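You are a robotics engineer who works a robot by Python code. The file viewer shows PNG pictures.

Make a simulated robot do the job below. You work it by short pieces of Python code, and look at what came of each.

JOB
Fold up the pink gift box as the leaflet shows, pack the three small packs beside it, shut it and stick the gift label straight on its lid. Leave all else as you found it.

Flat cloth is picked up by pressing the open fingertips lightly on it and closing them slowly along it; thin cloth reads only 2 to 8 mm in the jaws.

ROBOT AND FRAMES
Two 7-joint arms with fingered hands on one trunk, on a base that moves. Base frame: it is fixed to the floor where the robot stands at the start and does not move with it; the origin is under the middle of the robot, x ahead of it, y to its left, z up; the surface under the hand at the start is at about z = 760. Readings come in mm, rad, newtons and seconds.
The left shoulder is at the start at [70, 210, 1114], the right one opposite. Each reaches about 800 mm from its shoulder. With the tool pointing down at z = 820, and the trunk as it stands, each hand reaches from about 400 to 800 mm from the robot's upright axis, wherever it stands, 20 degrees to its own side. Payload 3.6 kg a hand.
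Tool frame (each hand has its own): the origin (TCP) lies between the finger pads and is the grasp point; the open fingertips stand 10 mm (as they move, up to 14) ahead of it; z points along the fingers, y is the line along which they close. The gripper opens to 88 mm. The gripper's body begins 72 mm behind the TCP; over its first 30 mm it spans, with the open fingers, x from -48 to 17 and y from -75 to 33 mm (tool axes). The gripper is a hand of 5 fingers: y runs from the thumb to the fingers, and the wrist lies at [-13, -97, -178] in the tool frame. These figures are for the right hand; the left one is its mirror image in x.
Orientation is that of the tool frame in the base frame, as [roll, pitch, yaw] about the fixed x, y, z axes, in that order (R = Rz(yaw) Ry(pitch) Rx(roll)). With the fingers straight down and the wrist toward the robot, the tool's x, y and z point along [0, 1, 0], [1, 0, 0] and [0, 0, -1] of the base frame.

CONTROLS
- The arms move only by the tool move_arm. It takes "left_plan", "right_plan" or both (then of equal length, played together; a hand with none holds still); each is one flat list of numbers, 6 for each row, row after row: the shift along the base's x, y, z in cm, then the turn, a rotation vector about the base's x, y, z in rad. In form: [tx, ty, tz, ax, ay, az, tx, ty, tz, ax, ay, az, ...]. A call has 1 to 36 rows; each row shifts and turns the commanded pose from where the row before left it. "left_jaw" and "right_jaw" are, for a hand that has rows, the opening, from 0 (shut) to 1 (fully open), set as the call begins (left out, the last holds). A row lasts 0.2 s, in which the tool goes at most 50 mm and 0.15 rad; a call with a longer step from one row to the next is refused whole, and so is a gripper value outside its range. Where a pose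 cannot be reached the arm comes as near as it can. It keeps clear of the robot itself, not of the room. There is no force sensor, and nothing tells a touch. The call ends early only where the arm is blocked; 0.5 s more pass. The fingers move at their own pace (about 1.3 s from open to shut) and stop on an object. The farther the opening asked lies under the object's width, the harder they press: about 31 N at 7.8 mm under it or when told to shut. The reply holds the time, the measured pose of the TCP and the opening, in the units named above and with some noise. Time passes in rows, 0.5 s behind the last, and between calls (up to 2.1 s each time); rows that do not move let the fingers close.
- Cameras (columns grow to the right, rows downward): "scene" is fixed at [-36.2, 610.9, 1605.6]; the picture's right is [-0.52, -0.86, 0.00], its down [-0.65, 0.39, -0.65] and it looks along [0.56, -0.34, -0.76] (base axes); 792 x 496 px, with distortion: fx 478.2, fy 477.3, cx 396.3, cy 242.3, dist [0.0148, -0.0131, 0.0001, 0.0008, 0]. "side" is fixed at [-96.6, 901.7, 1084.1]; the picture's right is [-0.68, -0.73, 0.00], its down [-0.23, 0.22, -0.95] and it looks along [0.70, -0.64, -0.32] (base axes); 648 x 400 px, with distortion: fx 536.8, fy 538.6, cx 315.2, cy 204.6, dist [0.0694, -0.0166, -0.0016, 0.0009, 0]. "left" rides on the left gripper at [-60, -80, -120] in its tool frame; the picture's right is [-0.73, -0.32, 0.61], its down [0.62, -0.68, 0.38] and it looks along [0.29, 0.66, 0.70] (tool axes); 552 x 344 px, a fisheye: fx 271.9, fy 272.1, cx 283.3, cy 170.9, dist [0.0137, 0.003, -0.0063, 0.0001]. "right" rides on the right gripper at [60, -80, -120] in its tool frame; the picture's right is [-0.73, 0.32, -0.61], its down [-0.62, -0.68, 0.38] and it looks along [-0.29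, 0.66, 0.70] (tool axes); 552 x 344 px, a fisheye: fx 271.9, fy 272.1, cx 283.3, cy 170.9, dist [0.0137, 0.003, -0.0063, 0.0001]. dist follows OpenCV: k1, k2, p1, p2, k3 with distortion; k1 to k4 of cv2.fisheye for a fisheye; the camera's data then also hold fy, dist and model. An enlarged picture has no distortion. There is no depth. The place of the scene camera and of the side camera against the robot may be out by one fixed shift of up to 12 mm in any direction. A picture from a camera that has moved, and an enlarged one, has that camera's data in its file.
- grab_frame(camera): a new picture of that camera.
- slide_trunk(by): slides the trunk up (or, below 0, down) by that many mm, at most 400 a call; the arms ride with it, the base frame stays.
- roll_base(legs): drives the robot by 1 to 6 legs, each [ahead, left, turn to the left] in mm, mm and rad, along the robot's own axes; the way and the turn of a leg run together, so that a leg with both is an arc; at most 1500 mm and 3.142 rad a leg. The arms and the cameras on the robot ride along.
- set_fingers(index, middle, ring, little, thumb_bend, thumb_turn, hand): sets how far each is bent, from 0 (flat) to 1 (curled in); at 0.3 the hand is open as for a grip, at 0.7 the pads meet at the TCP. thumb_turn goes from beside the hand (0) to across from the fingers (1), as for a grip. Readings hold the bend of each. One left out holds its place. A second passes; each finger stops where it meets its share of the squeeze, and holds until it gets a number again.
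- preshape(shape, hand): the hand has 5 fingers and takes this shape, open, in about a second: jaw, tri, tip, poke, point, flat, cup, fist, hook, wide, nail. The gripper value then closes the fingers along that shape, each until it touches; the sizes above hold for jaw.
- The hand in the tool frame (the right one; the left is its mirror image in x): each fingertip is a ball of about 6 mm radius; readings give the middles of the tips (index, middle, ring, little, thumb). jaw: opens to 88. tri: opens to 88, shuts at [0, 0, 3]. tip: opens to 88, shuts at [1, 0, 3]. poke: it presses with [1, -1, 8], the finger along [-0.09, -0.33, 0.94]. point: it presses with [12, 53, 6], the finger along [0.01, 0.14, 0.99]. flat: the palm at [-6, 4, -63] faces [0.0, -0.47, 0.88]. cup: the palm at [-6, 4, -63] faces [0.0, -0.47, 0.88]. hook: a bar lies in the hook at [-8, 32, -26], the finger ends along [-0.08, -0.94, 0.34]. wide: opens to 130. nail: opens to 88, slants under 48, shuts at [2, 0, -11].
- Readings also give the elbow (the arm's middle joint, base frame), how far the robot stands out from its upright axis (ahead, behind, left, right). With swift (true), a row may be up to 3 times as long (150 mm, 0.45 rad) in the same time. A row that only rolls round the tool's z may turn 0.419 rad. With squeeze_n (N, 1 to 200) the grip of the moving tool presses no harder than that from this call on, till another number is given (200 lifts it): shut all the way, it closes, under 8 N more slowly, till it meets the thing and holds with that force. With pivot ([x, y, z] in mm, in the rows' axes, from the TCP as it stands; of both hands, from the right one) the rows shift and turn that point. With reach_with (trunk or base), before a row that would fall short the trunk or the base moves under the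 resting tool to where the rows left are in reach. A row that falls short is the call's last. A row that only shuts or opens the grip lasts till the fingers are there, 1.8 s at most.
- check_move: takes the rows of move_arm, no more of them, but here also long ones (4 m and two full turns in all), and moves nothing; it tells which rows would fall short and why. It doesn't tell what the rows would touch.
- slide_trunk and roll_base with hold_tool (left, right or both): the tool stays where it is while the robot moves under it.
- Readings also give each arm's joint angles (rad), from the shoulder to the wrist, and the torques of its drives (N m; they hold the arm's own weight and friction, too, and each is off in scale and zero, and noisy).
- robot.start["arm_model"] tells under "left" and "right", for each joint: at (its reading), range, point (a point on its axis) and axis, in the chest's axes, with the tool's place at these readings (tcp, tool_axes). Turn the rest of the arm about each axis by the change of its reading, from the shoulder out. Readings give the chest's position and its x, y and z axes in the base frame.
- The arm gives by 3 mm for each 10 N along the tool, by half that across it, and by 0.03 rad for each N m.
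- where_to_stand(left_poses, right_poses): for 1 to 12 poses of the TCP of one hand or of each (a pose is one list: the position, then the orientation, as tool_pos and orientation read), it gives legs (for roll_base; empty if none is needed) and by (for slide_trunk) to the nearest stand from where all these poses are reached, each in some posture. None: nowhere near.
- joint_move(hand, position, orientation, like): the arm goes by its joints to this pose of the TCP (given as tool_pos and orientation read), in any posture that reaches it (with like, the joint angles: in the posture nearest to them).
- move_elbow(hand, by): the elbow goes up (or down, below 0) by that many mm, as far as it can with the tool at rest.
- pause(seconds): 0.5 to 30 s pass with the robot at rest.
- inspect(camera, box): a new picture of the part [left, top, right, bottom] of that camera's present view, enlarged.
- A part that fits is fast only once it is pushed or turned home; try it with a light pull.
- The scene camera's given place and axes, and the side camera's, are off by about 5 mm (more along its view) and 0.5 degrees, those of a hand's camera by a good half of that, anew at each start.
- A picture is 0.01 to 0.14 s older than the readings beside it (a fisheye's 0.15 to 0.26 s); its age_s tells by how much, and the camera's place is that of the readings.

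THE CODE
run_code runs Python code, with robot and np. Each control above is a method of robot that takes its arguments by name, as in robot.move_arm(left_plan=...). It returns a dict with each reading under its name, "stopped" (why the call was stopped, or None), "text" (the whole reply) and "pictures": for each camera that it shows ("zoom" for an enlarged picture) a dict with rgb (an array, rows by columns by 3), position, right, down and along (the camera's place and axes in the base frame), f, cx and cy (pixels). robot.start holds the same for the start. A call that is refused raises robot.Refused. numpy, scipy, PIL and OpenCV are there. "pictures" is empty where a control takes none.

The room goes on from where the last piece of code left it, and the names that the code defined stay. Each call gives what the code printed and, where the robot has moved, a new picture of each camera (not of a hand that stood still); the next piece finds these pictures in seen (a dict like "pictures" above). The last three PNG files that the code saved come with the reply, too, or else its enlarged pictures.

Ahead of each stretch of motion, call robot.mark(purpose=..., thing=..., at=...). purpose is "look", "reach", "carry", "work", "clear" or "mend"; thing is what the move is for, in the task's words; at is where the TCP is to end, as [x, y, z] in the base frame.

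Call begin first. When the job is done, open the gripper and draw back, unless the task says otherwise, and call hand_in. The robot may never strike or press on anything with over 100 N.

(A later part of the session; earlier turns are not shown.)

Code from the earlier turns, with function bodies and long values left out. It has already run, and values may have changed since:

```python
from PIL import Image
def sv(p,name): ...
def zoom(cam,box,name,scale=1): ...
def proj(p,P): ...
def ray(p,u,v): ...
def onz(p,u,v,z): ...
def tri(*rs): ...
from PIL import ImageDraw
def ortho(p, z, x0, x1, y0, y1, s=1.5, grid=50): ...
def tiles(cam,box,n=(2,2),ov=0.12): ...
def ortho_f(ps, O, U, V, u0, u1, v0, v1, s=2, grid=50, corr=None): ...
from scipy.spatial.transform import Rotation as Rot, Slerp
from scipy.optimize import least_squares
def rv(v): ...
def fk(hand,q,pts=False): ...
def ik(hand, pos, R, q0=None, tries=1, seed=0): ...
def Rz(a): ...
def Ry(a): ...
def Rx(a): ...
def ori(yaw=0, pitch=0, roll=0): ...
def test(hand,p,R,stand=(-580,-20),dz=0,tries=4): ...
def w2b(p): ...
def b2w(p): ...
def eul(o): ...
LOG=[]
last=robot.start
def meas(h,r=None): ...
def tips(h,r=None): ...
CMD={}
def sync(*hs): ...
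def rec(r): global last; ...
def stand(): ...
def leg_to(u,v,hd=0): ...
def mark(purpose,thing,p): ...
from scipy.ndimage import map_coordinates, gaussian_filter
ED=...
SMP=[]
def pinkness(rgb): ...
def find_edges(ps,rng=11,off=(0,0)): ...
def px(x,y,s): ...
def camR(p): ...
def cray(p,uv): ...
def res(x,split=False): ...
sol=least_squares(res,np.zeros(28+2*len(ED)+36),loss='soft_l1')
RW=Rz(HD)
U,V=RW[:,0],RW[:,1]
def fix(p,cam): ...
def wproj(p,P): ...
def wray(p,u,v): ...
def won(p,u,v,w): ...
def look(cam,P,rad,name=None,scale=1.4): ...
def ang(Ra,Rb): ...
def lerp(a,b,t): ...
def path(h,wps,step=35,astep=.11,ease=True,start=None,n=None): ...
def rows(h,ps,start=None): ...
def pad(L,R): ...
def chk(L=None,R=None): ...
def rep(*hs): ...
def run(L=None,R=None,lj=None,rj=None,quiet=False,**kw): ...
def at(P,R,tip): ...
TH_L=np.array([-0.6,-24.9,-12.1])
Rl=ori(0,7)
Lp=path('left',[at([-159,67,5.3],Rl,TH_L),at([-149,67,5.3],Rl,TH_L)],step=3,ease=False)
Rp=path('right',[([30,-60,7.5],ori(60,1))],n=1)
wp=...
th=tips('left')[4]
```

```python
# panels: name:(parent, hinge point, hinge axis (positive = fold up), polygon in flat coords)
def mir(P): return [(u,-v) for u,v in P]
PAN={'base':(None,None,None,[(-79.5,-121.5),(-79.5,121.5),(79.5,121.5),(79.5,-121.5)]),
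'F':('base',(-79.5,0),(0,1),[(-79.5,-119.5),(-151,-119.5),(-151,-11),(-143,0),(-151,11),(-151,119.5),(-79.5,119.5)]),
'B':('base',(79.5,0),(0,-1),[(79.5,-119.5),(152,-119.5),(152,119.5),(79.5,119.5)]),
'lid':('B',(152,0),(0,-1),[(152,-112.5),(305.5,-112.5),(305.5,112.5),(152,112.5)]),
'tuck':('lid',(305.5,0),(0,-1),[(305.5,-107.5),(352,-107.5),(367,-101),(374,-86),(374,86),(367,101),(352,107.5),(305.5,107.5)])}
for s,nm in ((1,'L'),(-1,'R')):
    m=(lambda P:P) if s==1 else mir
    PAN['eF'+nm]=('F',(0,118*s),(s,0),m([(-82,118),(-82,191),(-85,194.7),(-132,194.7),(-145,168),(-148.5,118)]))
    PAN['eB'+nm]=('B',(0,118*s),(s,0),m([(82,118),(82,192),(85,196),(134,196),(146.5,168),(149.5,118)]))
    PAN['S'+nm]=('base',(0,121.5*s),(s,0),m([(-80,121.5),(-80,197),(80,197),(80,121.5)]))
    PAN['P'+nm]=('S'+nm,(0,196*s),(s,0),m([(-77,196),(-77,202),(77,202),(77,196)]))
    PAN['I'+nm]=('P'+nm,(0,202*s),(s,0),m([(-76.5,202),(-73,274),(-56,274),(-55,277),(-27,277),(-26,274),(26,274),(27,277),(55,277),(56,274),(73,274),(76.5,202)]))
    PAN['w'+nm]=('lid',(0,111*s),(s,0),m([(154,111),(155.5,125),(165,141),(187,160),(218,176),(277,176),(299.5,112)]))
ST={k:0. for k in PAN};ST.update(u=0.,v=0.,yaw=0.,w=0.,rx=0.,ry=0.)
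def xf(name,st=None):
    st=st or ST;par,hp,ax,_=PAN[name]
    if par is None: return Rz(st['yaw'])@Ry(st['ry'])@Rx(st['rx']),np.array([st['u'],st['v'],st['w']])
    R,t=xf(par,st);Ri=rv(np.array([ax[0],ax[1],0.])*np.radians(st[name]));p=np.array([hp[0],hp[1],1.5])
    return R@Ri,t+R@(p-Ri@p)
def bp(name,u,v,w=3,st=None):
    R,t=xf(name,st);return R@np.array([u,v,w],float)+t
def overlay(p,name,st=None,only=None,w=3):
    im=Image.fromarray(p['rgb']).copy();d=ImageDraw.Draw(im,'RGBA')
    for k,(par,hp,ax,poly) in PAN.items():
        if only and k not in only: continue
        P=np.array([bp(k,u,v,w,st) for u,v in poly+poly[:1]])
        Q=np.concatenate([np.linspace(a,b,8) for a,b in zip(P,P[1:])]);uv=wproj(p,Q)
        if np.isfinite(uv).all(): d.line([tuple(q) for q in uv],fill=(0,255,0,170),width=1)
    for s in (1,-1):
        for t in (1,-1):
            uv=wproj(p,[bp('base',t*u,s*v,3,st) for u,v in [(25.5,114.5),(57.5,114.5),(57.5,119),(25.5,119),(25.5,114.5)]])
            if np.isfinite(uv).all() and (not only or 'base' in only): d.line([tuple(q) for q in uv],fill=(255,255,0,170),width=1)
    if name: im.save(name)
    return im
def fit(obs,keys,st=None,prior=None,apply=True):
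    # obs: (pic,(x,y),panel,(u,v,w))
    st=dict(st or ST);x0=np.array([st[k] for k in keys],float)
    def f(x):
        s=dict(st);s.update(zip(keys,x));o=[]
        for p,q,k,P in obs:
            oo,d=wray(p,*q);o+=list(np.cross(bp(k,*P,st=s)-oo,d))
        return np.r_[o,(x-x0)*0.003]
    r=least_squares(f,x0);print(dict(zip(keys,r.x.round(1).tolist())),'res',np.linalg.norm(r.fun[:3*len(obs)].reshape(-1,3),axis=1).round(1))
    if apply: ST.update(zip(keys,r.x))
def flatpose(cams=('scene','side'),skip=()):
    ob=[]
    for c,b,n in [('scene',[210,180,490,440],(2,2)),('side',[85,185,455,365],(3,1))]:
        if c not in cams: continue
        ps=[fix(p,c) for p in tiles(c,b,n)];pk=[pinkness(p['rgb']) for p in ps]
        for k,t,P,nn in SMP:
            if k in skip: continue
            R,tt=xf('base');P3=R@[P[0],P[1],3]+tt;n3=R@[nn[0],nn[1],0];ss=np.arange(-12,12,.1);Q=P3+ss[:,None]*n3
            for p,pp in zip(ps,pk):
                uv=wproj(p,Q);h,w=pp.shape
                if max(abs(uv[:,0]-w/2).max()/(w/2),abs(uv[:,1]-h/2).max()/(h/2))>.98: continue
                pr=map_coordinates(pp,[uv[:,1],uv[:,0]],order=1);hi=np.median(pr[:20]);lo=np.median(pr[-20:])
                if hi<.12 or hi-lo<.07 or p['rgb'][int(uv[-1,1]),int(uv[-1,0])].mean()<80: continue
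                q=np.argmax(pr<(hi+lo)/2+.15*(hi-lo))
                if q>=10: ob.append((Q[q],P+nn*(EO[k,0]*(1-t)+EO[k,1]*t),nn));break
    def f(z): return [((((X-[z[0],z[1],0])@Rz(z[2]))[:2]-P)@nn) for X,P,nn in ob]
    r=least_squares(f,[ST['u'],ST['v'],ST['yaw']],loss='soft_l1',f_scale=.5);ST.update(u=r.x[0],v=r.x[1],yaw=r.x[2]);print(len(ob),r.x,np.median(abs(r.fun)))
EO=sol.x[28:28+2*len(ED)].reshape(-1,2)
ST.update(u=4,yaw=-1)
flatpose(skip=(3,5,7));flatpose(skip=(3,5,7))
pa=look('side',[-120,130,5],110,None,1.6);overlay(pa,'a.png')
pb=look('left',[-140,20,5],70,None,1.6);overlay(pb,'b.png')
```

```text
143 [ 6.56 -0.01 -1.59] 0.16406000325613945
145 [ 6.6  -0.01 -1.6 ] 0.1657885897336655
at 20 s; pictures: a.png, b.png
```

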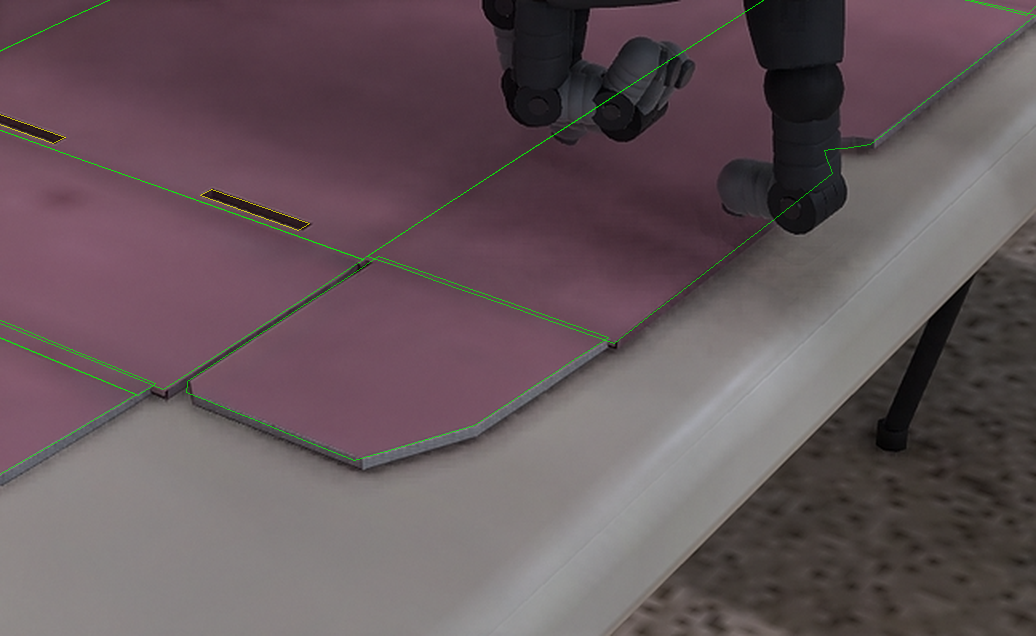

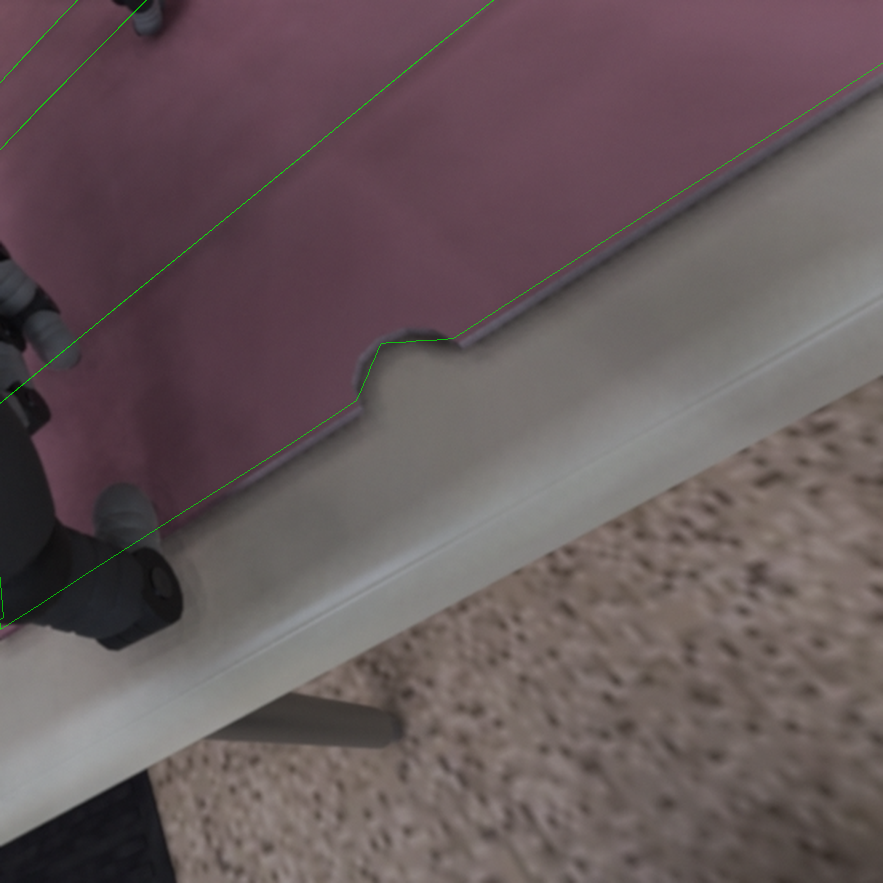

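```python
ps=[look('left',[-165,0,0],90,None,1)]
ortho_f(ps,w2b([0,0,0]),U,V,-200,-120,-80,60,5,grid=10).save('a.png')
def chk(L=None,R=None):
    L,R=pad(L,R);kw={}
    n=len(L or R);k=int(np.ceil(n/36));idx=list(range(n-1,-1,-k))[::-1]
    if L:kw['left_plan']=rows('left',[L[i] for i in idx])
    if R:kw['right_plan']=rows('right',[R[i] for i in idx])
    r=robot.check_move(**kw);t=r['text'].split('\n');t=[s for s in t if 'fingertips at' not in s];print('CHECK',n,' | '.join(t)[:600]);return 'every row is in reach' in r['text']
for yaw,pit in [(-10,20),(-20,20),(-25,18)]:
    Rl=ori(yaw,pit)
    Lp=path('left',[at([-205,80,20],Rl,TH_L),at([-212,80,-6],Rl,TH_L),at([-188,80,-6],Rl,TH_L),at([-170,80,45],Rl,TH_L),at([-100,80,55],Rl,TH_L)])
    chk(Lp)
```

```text
CHECK 9 left hand would fall short: row 2, 3, 4 (row 2: joint 3, 6 at its end (1 is at the shoulder); short by 4.0 mm and 0.017 rad; another posture of the arm reaches the last pose; with reach_with the robot looks for a place from which the rows are in reach)
CHECK 10 every row is in reach
CHECK 11 every row is in reach
at 23 s; pictures: scene, side, a.png
```

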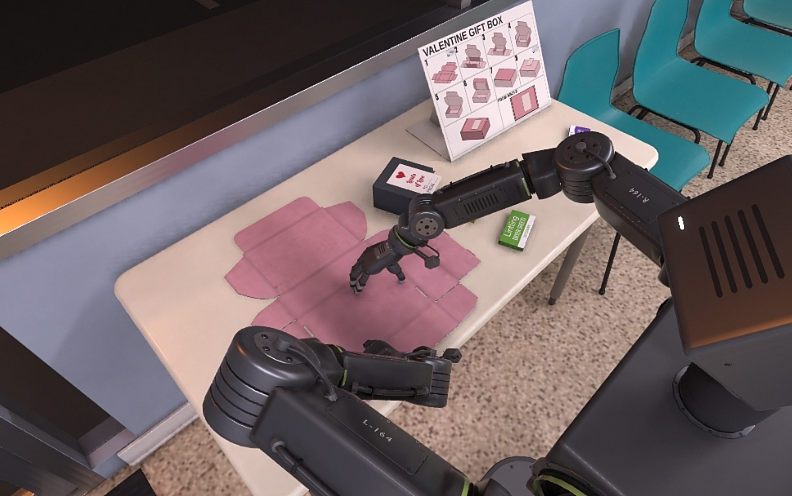

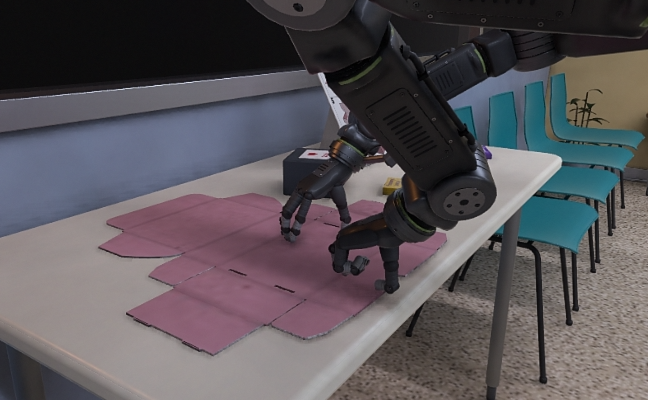

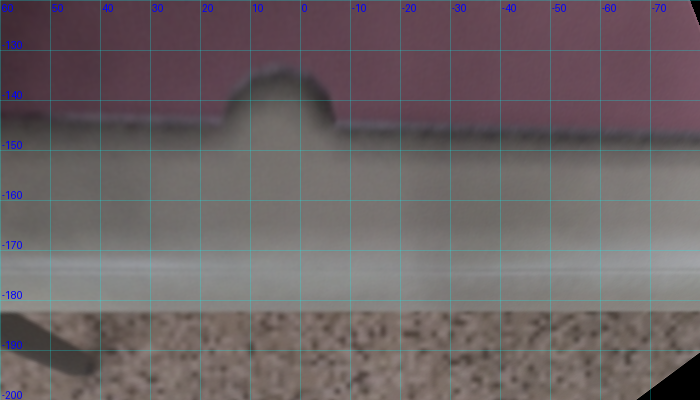

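```python
def carry(h,st0,st1):
    R0_,t0=xf('base',st0);R1,t1=xf('base',st1);p,R=CMD[h];D=R1@R0_.T
    return (D@(p-t0)+t1,D@R)
Rl=ori(-24,24)
tg=dict(ST);tg.update(u=-57,v=0,yaw=0)
Rp=path('right',[carry('right',ST,tg)],step=10)
Lp=path('left',[at([-190,75,26],ori(-15,16),TH_L),at([-222,84,20],Rl,TH_L),at([-224,84,-5.5],Rl,TH_L)],n=len(Rp)+1)
if chk(Lp,Rp):
    mark('carry','pink gift box',Rp[-1][0])
    run(Lp,Rp);ST.update(u=-57,v=0,yaw=0)
    flatpose(skip=(3,5,7))
    pa=look('side',[-180,90,5],100,None,1.5);overlay(pa,'a.png')
```

```text
CHECK 9 every row is in reach
left pos [-197.4   74.5   -5.7] err [1.1 1.2 0.8] aerr [0.  0.1 0.1] w 37.5 q [ 1.2   0.75 -2.3   2.37 -0.51 -1.33  1.88] tq [7.13, 1.37, 3.52, 4.14, -0.6, -0.14, 0.07]
   tips(tool) [[-1.0, 24.1, -10.7], [7.8, -2.9, -39.9], [21.4, -6.2, -45.6], [30.4, -7.1, -51.3], [-0.9, -24.9, -11.4]] bend [0.62, 0.93, 0.95, 0.96, 0.41, 1.0]
   tips(W) [[-181.6, 66.4, 13.9], [-211.5, 89.3, 29.6], [-210.9, 103.8, 33.5], [-210.1, 113.3, 38.3], [-222.8, 84.8, -5.4]]
right pos [-30.3 -60.1  10.7] err [ 1.7 -0.8  3.2] aerr [ 0.3 -0.1 -0.2] w 79.5 q [ 1.6   0.58 -2.16  1.67  1.48 -0.33  0.08] tq [10.94, -1.74, 3.42, -0.45, 0.26, -0.13, 0.02]
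   tips(tool) [[4.6, 48.6, 2.8], [-9.3, 50.8, 2.9], [-23.2, 49.5, -0.7], [-35.6, 48.5, -16.3], [0.0, -49.2, 0.3]] bend [0.3, 0.3, 0.3, 0.3, 0.38, 0.97]
   tips(W) [[-11.1, -15.2, 9.0], [2.2, -19.9, 9.0], [13.7, -27.7, 12.5], [24.0, -34.8, 28.1], [-53.8, -103.3, 9.3]]
13 [-48.48   1.52  -0.61] 1.140743766329308
at 29 s; pictures: scene, right, left, side, a.png
```

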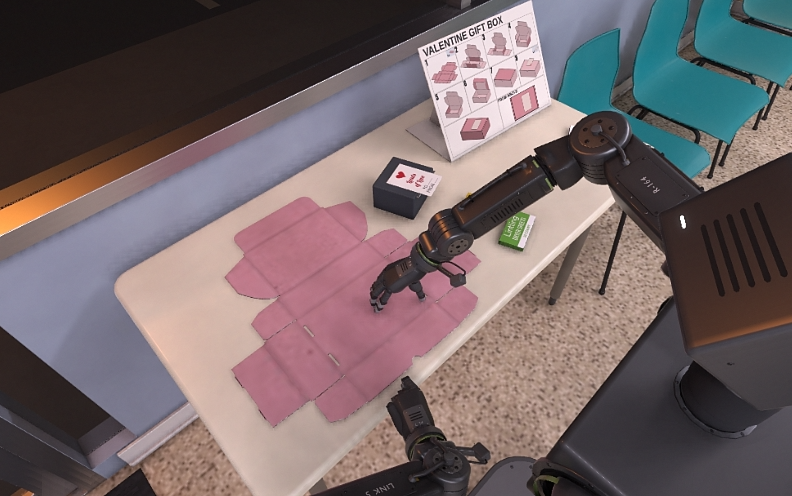

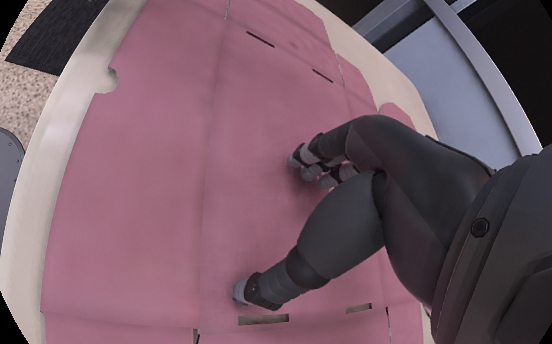

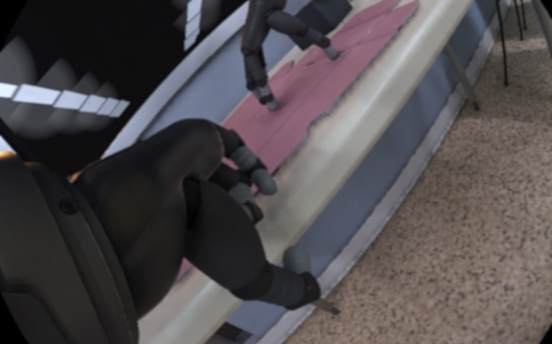

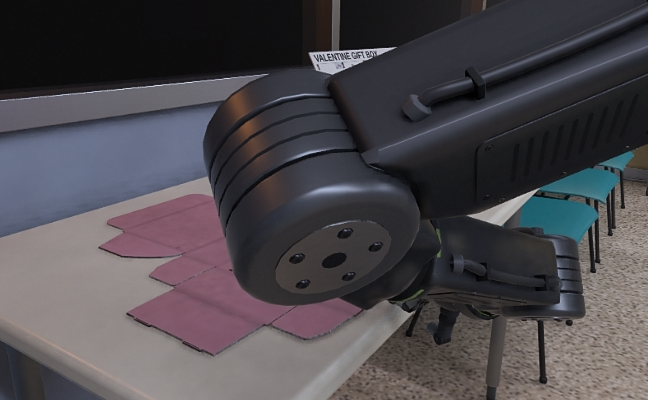

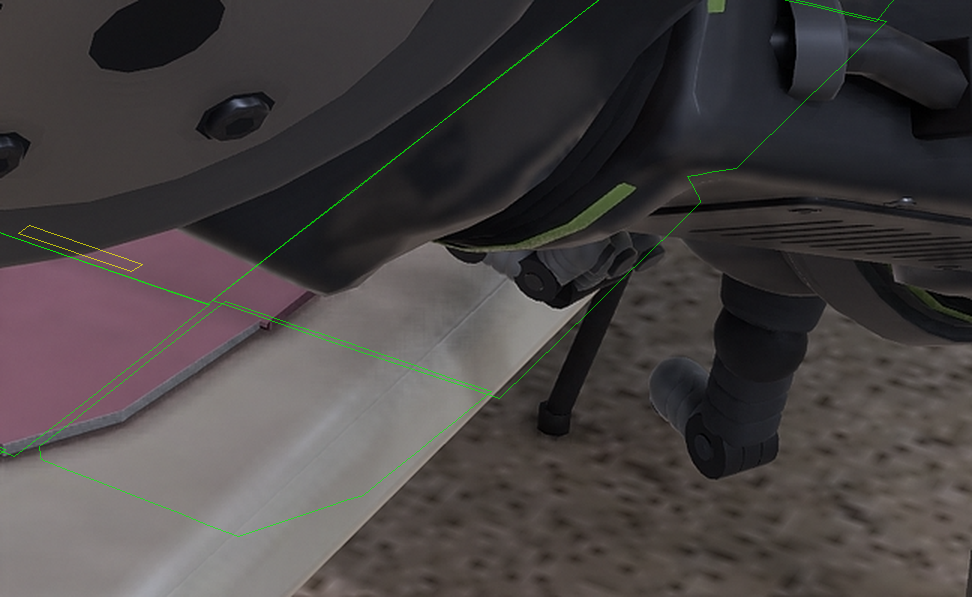

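```python
ST.update(u=6.6,v=0,yaw=-1.6);flatpose(skip=(3,5,7))
Rp=path('right',[([15,-85,32],ori(75,0))],step=25)
mark('mend','pink gift box',Rp[-1][0])
run(None,Rp,quiet=True)
rec(robot.preshape(shape='flat',hand='right'));rep('right')
pa=look('scene',tips('right')[1]+[-10,-60,30],130,'a.png',1.3)
```

```text
148 [ 5.91 -0.19 -1.63] 0.16974700533110715
right pos [ 15.4 -85.8  34.4] err [ 0.4 -0.8  2.4] aerr [ 0.2  0.1 -0.1] w 0.1 q [ 1.45  0.59 -1.84  1.37  2.02 -0.69 -0.8 ] tq [13.95, -0.4, 5.91, -0.96, 0.36, 0.48, 0.03]
   tips(tool) [[8.5, 78.8, -16.9], [-9.5, 87.0, -14.8], [-27.3, 77.8, -15.7], [-45.3, 59.9, -26.4], [40.1, 42.5, -37.8]] bend [0.02, 0.02, 0.05, 0.06, 0.34, 0.22]
   tips(W) [[27.8, -7.6, 51.6], [47.3, -4.4, 49.4], [62.1, -17.9, 50.2], [74.8, -39.9, 60.8], [-12.1, -34.4, 72.5]]
at 31 s; pictures: scene, right, side, a.png
```

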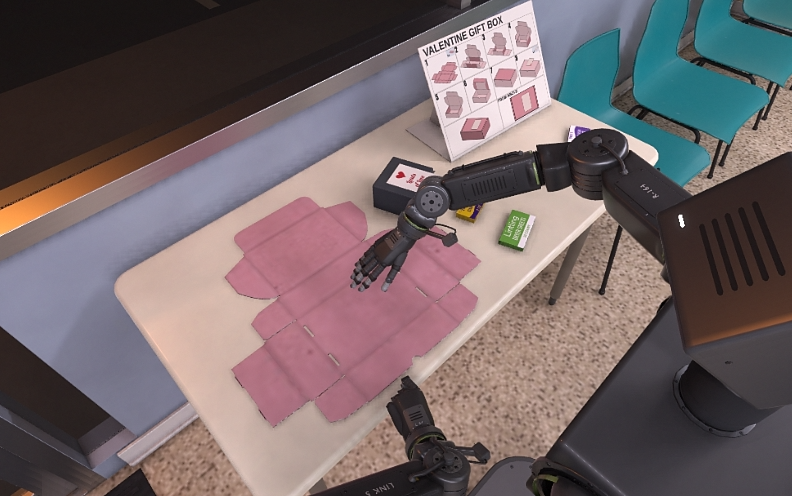

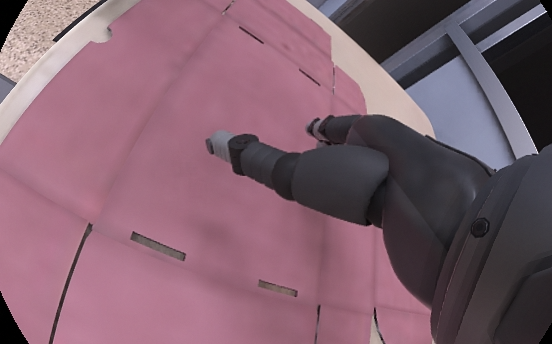

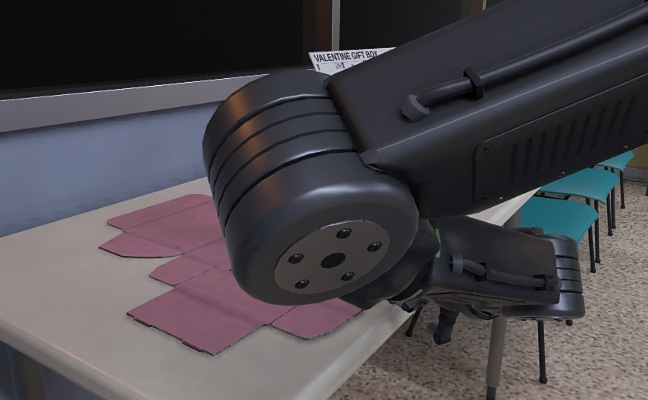

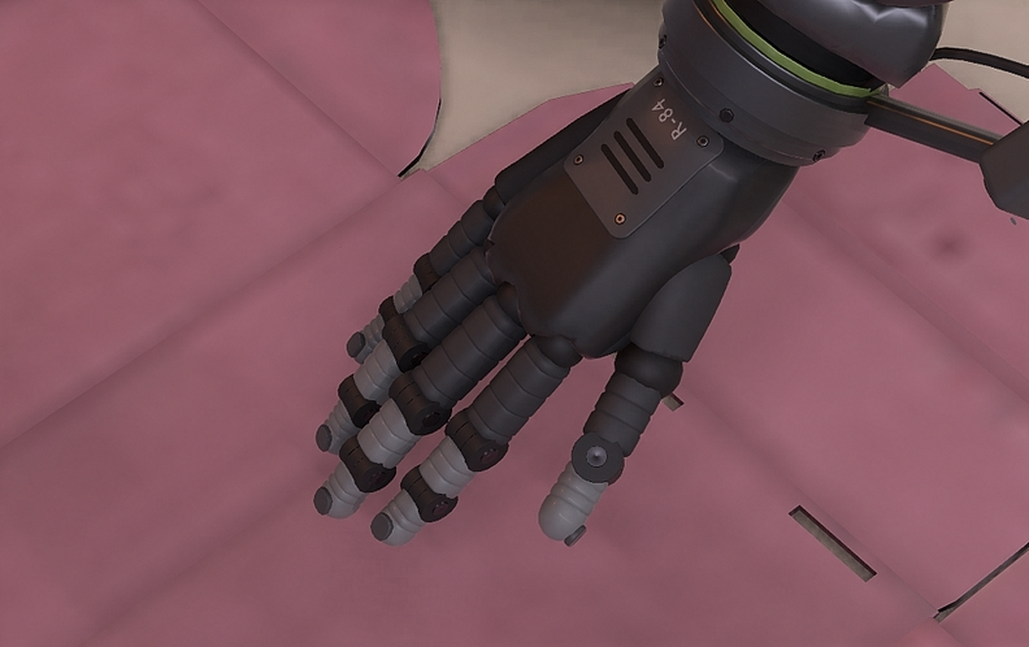

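```python
MID_R=np.array([-9.5,87.0,-14.8])
Rr=ori(75,6)
Rp=path('right',[at([52,-2,20],Rr,MID_R),at([52,-2,3],Rr,MID_R)],step=10)
mark('reach','pink gift box',Rp[-1][0])
run(None,Rp)
tg=dict(ST);tg.update(u=-57,v=0,yaw=0)
Rp=path('right',[carry('right',ST,tg)],step=10)
mark('carry','pink gift box',Rp[-1][0])
run(None,Rp)
pa=look('scene',[-80,50,5],260,None,1.3);overlay(pa,'a.png',tg)
```

```text
right pos [ 20.8 -82.  -17.8] err [-0.  -0.3  3. ] aerr [ 0.2  0.1 -0. ] w 0.1 q [ 1.26  0.56 -1.74  1.22  2.13 -0.63 -1.06] tq [12.84, -0.51, 4.81, -0.62, 0.27, 0.14, 0.03]
   tips(tool) [[9.9, 79.1, -18.0], [-8.6, 90.1, -17.1], [-27.8, 82.5, -19.7], [-46.2, 61.3, -27.6], [33.7, 48.2, -39.1]] bend [0.0, 0.0, 0.0, 0.03, 0.32, 0.0]
   tips(W) [[31.2, -5.3, 8.6], [51.9, 0.5, 8.9], [68.4, -12.0, 10.6], [80.5, -38.0, 16.1], [-0.3, -31.0, 26.4]]
right pos [-39.9 -80.9 -18.2] err [-0.2  0.1  2.6] aerr [ 0.7  0.1 -0.3] w 80.6 q [ 1.32  0.7  -1.87  1.54  2.01 -0.48 -0.89] tq [11.07, 0.29, 4.77, -0.02, 0.25, -0.08, -0.06]
   tips(tool) [[10.6, 81.2, -21.4], [-9.4, 88.7, -15.7], [-27.8, 82.5, -19.7], [-45.8, 62.5, -30.4], [33.7, 48.2, -39.1]] bend [0.0, 0.01, 0.0, 0.0, 0.32, 0.0]
   tips(W) [[-31.7, -2.4, 12.5], [-10.3, 0.8, 7.6], [6.0, -10.0, 10.8], [18.5, -34.8, 19.0], [-62.3, -30.8, 26.4]]
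at 35 s; pictures: scene, right, side, a.png
```

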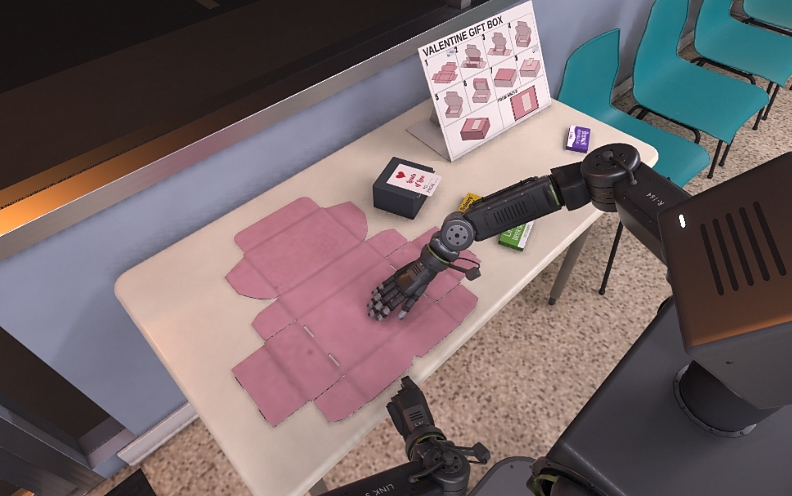

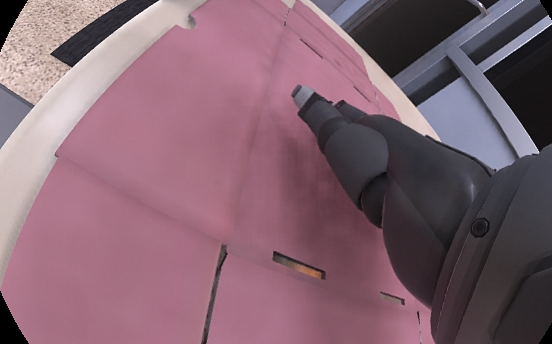

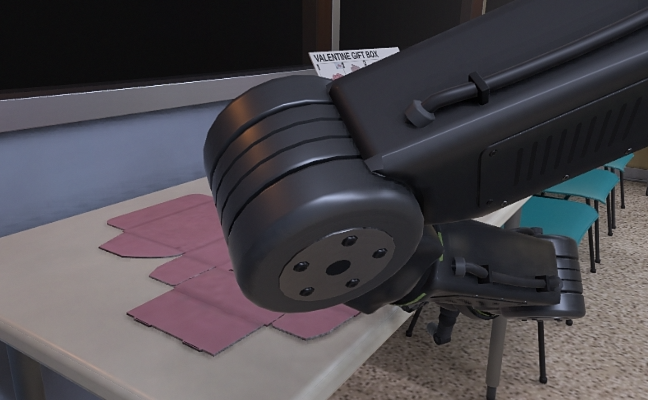

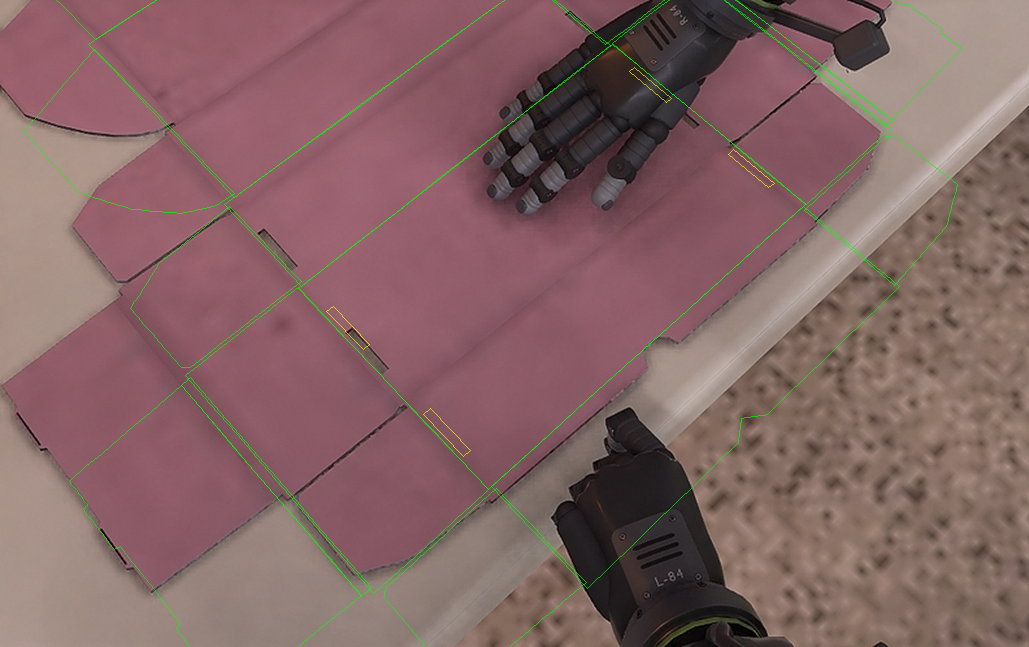

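```python
flatpose(skip=(3,5,7))
IX_L=np.array([-1.0,24.1,-10.7]);IX_R=np.array([4.6,48.6,2.8])
RlP=ori(-10,-6);RrP=ori(10,-5)
Rp=path('right',[(CMD['right'][0]+[0,-30,55],ori(60,3))],step=30)
Lp=path('left',[at([-224,100,45],ori(-22,18),TH_L)],n=len(Rp))
mark('mend','pink gift box',at([88,-222,25],RrP,IX_R)[0])
run(Lp,Rp,quiet=True)
rec(robot.preshape(shape='jaw',hand='right'))
Rp=path('right',[at([86,-222,50],RrP,IX_R),at([86,-222,22],RrP,IX_R)],step=35)
Lp=path('left',[at([90,232,50],RlP,IX_L),at([100,232,22],RlP,IX_L)],step=35)
Rp=path('right',[at([86,-222,50],RrP,IX_R),at([86,-222,22],RrP,IX_R)],n=len(Lp))
if chk(Lp,Rp):
    run(Lp,Rp)
    pa=look('scene',[80,-225,10],80,None,1.2);overlay(pa,'a.png')
```

```text
150 [ 5.46  0.02 -1.67] 0.14886030974552222
CHECK 11 every row is in reach
left pos [ 78.5 234.7   7.4] err [ 3.  -2.6 -6.5] aerr [-0.7 -0.5 -0.3] w 37.5 q [ 1.54  0.67 -2.1   1.29  1.31 -0.55  0.7 ] tq [13.4, -0.52, 5.4, -0.61, -0.16, 0.41, 0.03]
   tips(tool) [[-1.0, 24.1, -10.7], [7.8, -2.9, -39.9], [21.4, -6.2, -45.6], [30.4, -7.1, -51.3], [-0.9, -24.9, -11.4]] bend [0.62, 0.93, 0.95, 0.96, 0.41, 1.0]
   tips(W) [[102.9, 229.3, 15.8], [80.8, 242.6, 47.3], [80.6, 256.6, 53.2], [81.9, 265.5, 58.9], [55.0, 238.2, 21.1]]
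right pos [  38.2 -236.5   28.9] err [-1.2 -1.6 -0.1] aerr [ 0.1 -0.1  0.1] w 80.6 q [ 1.55  0.83 -2.01  1.57  1.07 -0.69  0.89] tq [12.37, -0.86, 5.73, -1.16, -0.19, 0.43, 0.08]
   tips(tool) [[5.3, 49.1, 1.6], [-9.1, 50.4, 3.2], [-23.4, 51.5, 0.4], [-36.8, 47.4, -16.5], [-0.4, -50.6, 0.9]] bend [0.31, 0.3, 0.3, 0.3, 0.34, 0.97]
   tips(W) [[85.3, -222.7, 23.1], [89.0, -236.7, 21.4], [92.8, -250.6, 24.1], [92.5, -264.2, 41.3], [-11.4, -245.8, 32.4]]
at 42 s; pictures: scene, right, left, side, a.png
```

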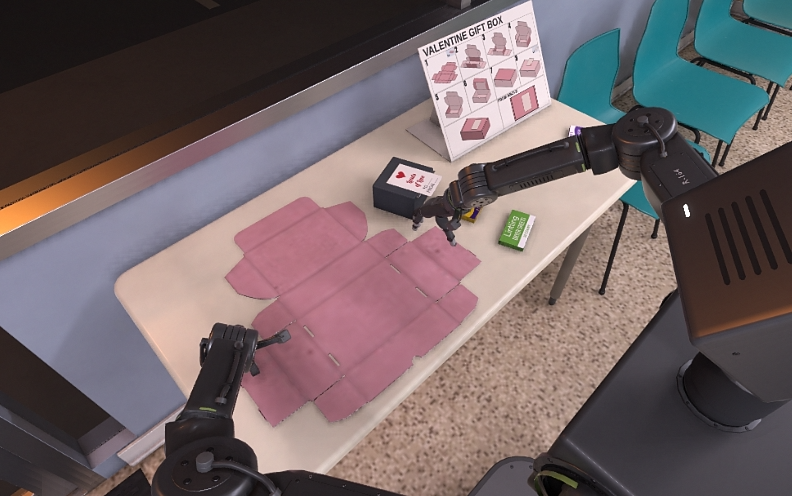

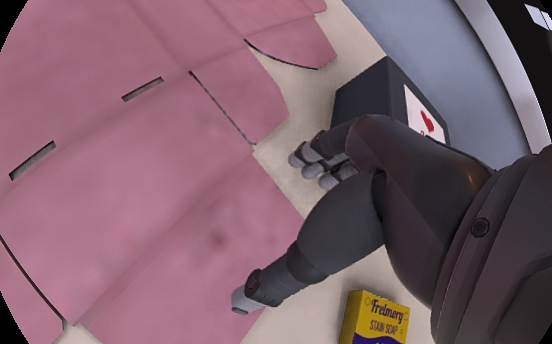

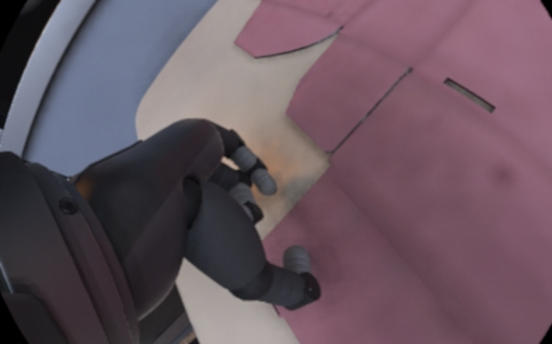

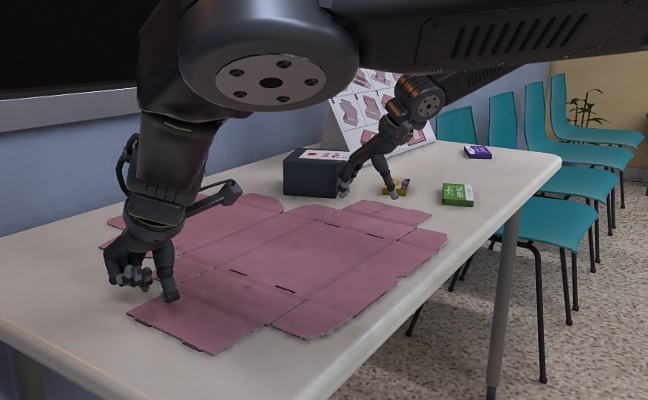

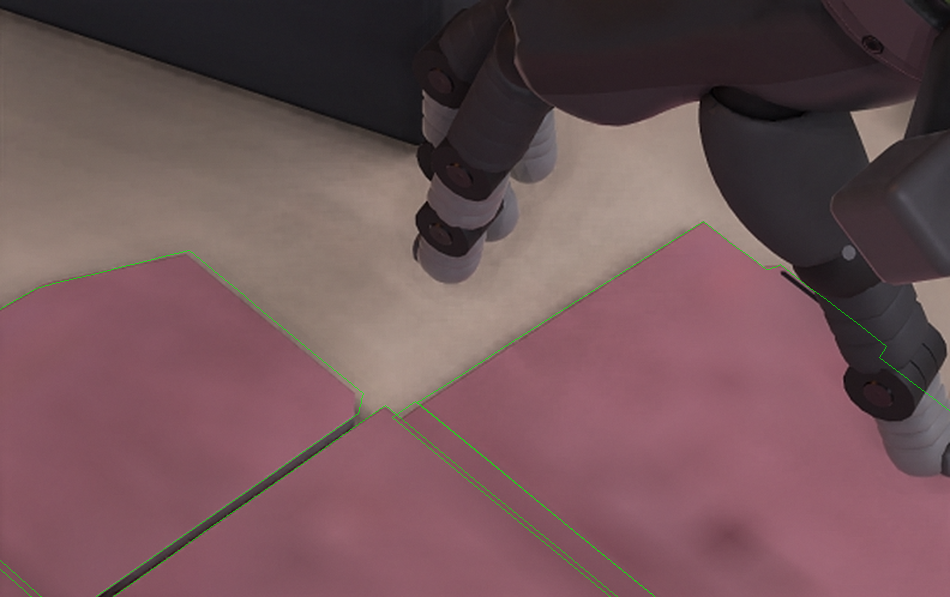

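```python
g=robot.grab_frame(camera='left');print(g.keys(),g['text'][:300]);gp=g['pictures']['left']
Rc=camR(gp)
ct=np.array([[-0.73,-0.32,0.61],[0.62,-0.68,0.38],[0.29,0.66,0.70]]).T
p0=robot.start['pictures']['left'];Rt0=eul(robot.start['left_orientation']);CT={}
for h in ('left','right'):
    p0=robot.start['pictures'][h];Rt0=eul(robot.start[h+'_orientation']);CT[h]=(Rt0.T@(p0['position']-np.array(robot.start[h+'_tool_pos'])),Rt0.T@camR(p0))
print(CT['left'][0],CT['right'][0])
def now(h):
    gp=robot.grab_frame(camera=h)['pictures'][h];Rt=camR(gp)@CT[h][1].T
    return b2w(gp['position']-Rt@CT[h][0]),RW.T@Rt
for h in ('left','right'):
    p,R=now(h);print(h,p-CMD[h][0],np.degrees(Rot.from_matrix(R@CMD[h][1].T).as_rotvec()))
```

```text
dict_keys(['stopped', 'text', 'taken', 'pictures']) taken
[ -60.36  -80.36 -118.69] [  57.67  -81.23 -119.09]
left [ 2.6  -1.89 -6.77] [-0.54 -0.56 -0.37]
right [ 0.29 -0.12 -0.2 ] [ 0.07 -0.12  0.29]
at 45 s; pictures: none, as the robot has not moved
```

```python
def resync(*hs,n=4):
    for h in hs or ('left','right'):
        a=[now(h) for _ in range(n)]+[meas(h)]
        CMD[h]=(np.mean([q[0] for q in a],0),Rot.from_matrix([q[1] for q in a]).mean().as_matrix())
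print([ (l['chest position'],l['chest axes'][0]) for l in LOG[-4:]])
resync()
IX_R=np.array(last['right_fingertips'][0])
Lp=path('left',[at([98,232,6.3],RlP,IX_L)],n=2);Rp=path('right',[at([85,-222,7.3],RrP,IX_R)],n=2)
mark('reach','pink gift box',Rp[-1][0])
run(Lp,Rp)
```

```text
[([-88.4, 260.7, 1115.1], [0.9725, 0.233, -0.0026]), ([-89.5, 260.2, 1116.8], [0.9725, 0.233, -0.0025]), ([-89.5, 260.2, 1116.8], [0.9725, 0.233, -0.0025]), ([-88.4, 261.2, 1124.8], [0.9725, 0.233, -0.0034])]
left pos [ 73.6 238.1   0.7] err [0.2 0.8 2.5] aerr [ 0.1  0.1 -0. ] w 37.5 q [ 1.53  0.67 -2.1   1.3   1.29 -0.56  0.71] tq [13.47, -0.61, 5.5, -0.56, -0.06, 0.27, -0.02]
   tips(tool) [[-1.0, 24.1, -10.7], [7.8, -2.9, -39.9], [21.4, -6.2, -45.6], [30.4, -7.1, -51.3], [-0.9, -24.9, -11.4]] bend [0.62, 0.93, 0.95, 0.96, 0.41, 1.0]
   tips(W) [[98.2, 232.7, 8.8], [76.3, 245.5, 40.7], [76.0, 259.3, 46.8], [77.3, 268.2, 52.6], [50.3, 241.3, 14.7]]
right pos [  36.4 -236.9   13.9] err [-1.5 -1.2  0.8] aerr [-0.   0.1 -0.3] w 80.6 q [ 1.51  0.83 -1.99  1.56  1.04 -0.68  0.9 ] tq [12.39, -0.86, 5.67, -1.27, -0.2, 0.41, 0.08]
   tips(tool) [[5.3, 49.1, 1.6], [-9.1, 50.4, 3.2], [-23.4, 51.5, 0.4], [-36.8, 47.4, -16.5], [-0.4, -50.6, 0.9]] bend [0.31, 0.3, 0.3, 0.3, 0.34, 0.97]
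   tips(W) [[83.5, -223.5, 7.9], [87.1, -237.5, 6.2], [90.8, -251.4, 8.9], [90.5, -265.0, 26.1], [-13.3, -245.8, 17.6]]
at 50 s; pictures: scene, right, left, side
```

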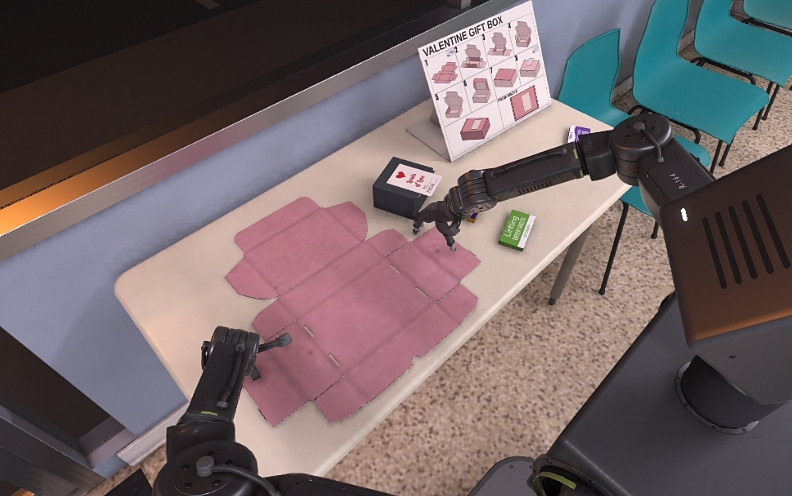

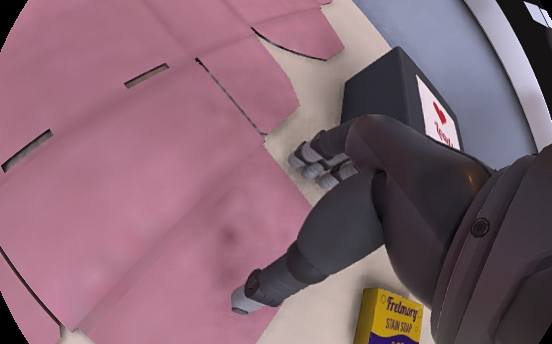

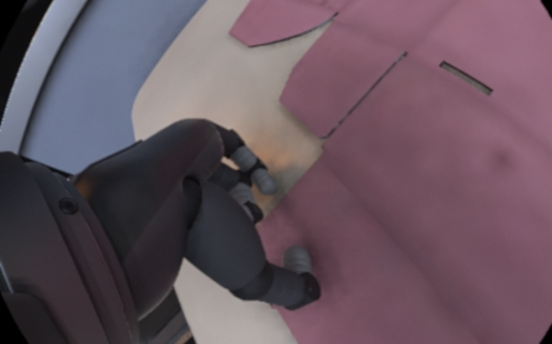

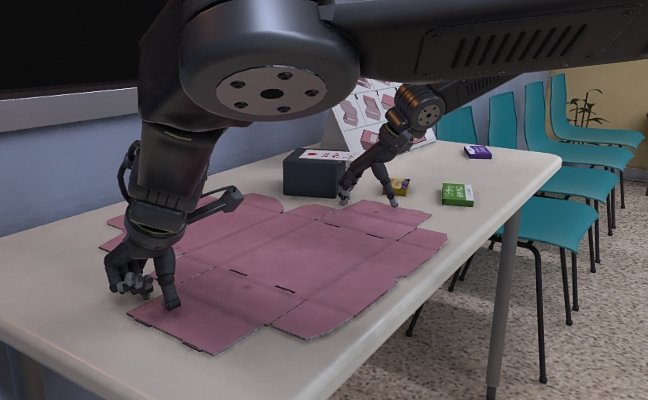

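```python
Lp=[at([96,232,3.8],RlP,IX_L)]+path('left',[at([22.5,232,3.8],RlP,IX_L)],step=10,start=at([96,232,3.8],RlP,IX_L))
Rp=[at([85,-222,6.8],RrP,IX_R)]+path('right',[at([24.5,-222,6.8],RrP,IX_R)],n=len(Lp)-1,start=at([85,-222,6.8],RrP,IX_R))
mark('carry','pink gift box',Rp[-1][0])
run(Lp,Rp)
ST.update(u=-57,v=0,yaw=0)
pa=look('side',[-40,150,5],220,None,1.5);overlay(pa,'a.png')
```

```text
left pos [ -3.2 236.6  -1.1] err [-1.2 -0.8  3.2] aerr [ 0.1 -0.3 -0.1] w 37.1 q [ 1.58  0.87 -2.14  1.7   0.93 -0.65  1.07] tq [10.58, 0.26, 4.59, 1.01, 0.01, -0.03, -0.05]
   tips(tool) [[-1.0, 24.1, -10.7], [7.8, -2.9, -39.9], [21.4, -6.2, -45.6], [30.4, -7.1, -51.3], [-0.9, -24.9, -11.4]] bend [0.62, 0.93, 0.95, 0.96, 0.41, 1.0]
   tips(W) [[21.3, 231.2, 7.1], [-0.8, 244.0, 38.9], [-1.1, 257.8, 45.0], [0.2, 266.7, 50.8], [-26.6, 239.8, 12.8]]
right pos [ -23.1 -235.    13.4] err [-0.4  0.7  0.8] aerr [ 0.  -0.  -0.4] w 79.2 q [ 1.51  0.97 -2.01  1.83  0.84 -0.76  1.09] tq [9.83, -0.02, 4.47, -0.33, 0.15, 0.04, 0.01]
   tips(tool) [[5.0, 46.0, 2.6], [-9.4, 49.3, 3.7], [-23.4, 51.5, 0.4], [-36.8, 47.4, -16.5], [-0.4, -50.6, 0.9]] bend [0.35, 0.31, 0.3, 0.3, 0.34, 0.97]
   tips(W) [[21.1, -222.5, 6.9], [26.6, -236.1, 5.5], [31.4, -249.5, 8.6], [31.0, -263.2, 25.8], [-72.8, -243.8, 16.9]]
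at 53 s; pictures: scene, right, left, side, a.png
```

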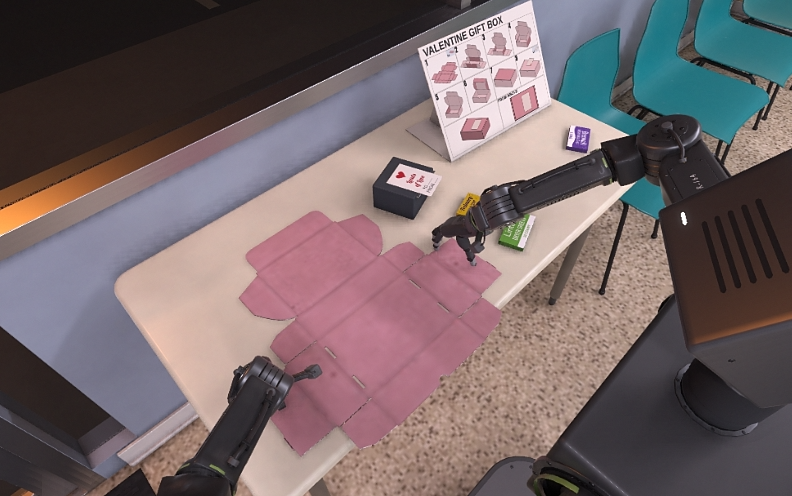

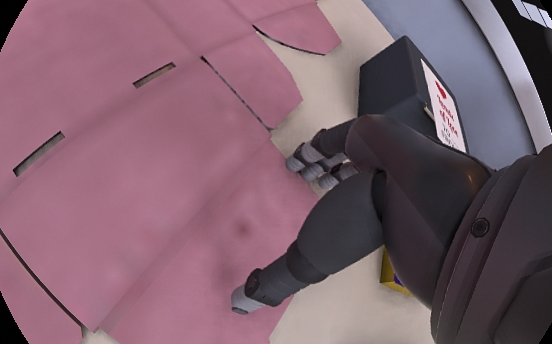

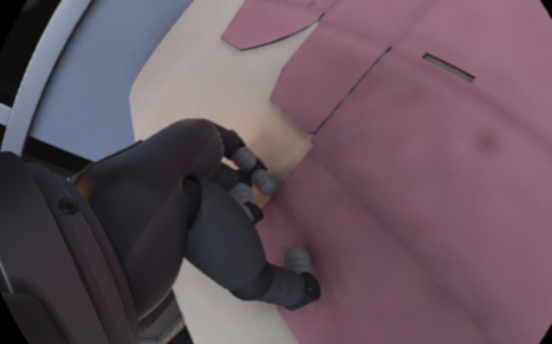

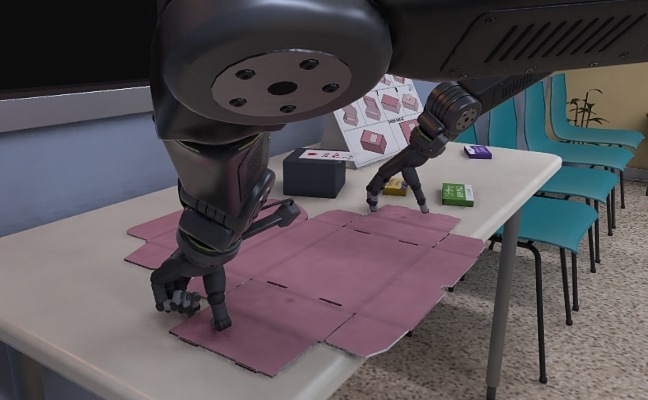

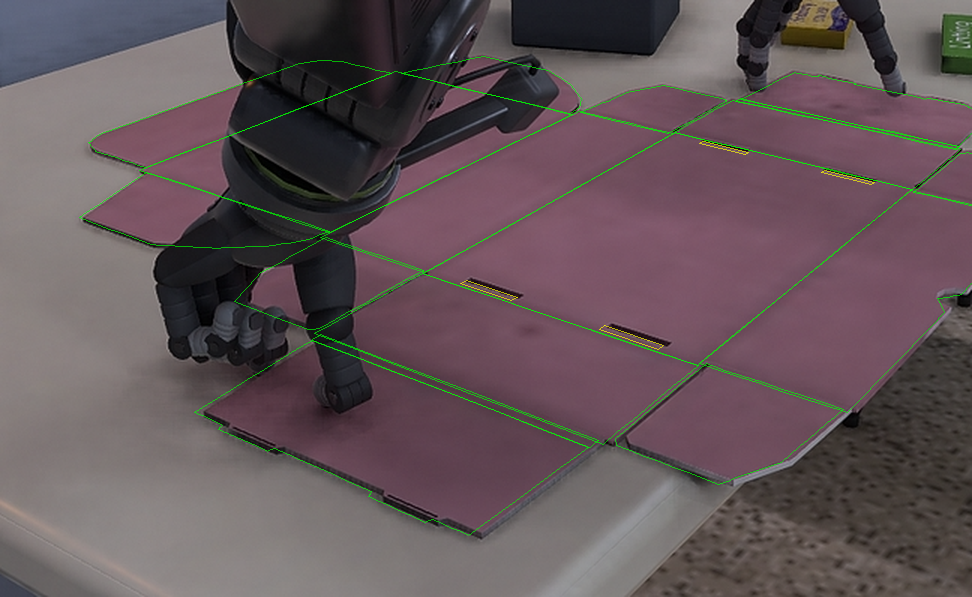

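```python
flatpose(skip=(3,5,7))
def B(u,v,w=0): return Rz(ST['yaw'])@np.array([u,v,w],float)+[ST['u'],ST['v'],0]
def orb(yaw=0,pitch=0,roll=0): return Rz(ST['yaw'])@ori(yaw,pitch,roll)
resync(n=2)
Rl=ori(-24,24)
Lp=path('left',[(CMD['left'][0]+[4,0,35],RlP),at([-150,130,55],ori(-18,15),TH_L),at([-226,84,32],Rl,TH_L),at([-226,84,-5.5],Rl,TH_L)],step=38)
Rp=path('right',[(CMD['right'][0]+[4,0,25],RrP),(B(25,-55,35),orb(66,0)),(B(25,-55,10),orb(68,1))],n=len(Lp))
if chk(Lp,Rp):
    mark('reach','pink gift box front wall',Lp[-1][0])
    run(Lp,Rp);print(last['chest position'])
    print(bp('F',-151,84,0))
    pa=look('left',[-200,75,0],70,None,1.2);overlay(pa,'a.png')
```

```text
145 [-57.13  -3.36   0.5 ] 0.1971392042021307
CHECK 10 every row is in reach
left pos [-200.8   73.    -6.1] err [-0.4 -0.3  0.4] aerr [ 0.2 -0.1  0.4] w 38.1 q [ 0.92  0.86 -2.01  2.34 -0.55 -1.23  1.69] tq [6.82, 2.33, 3.54, 4.59, -0.56, 0.02, 0.04]
   tips(tool) [[-0.9, 25.4, -10.1], [7.8, -2.9, -39.9], [21.4, -6.2, -45.6], [30.4, -7.1, -51.3], [-0.9, -24.9, -11.4]] bend [0.61, 0.93, 0.95, 0.96, 0.41, 1.0]
   tips(W) [[-183.7, 64.5, 13.5], [-215.1, 87.6, 29.2], [-214.5, 102.2, 33.1], [-213.8, 111.7, 38.0], [-226.3, 83.2, -5.8]]
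right pos [-31.9 -61.5  11.7] err [-0.3 -3.3  1.7] aerr [ 0.1 -0.2  0.1] w 86.5 q [ 1.47  0.62 -1.99  1.61  1.68 -0.44 -0.32] tq [9.2, -0.49, 3.14, -0.83, -0.05, -0.17, -0.05]
   tips(tool) [[4.7, 48.0, 3.1], [-9.1, 50.4, 2.7], [-23.4, 51.5, 0.4], [-36.8, 47.4, -16.5], [-0.4, -50.6, 0.9]] bend [0.31, 0.3, 0.3, 0.3, 0.3, 0.97]
   tips(W) [[-18.8, -15.0, 9.6], [-5.1, -17.8, 10.0], [8.6, -22.0, 12.4], [19.4, -31.0, 29.3], [-50.0, -108.7, 9.8]]
[-91.4, 260.8, 1120.1]
[-208.86   79.31    0.  ]
at 56 s; pictures: scene, right, left, side, a.png
```

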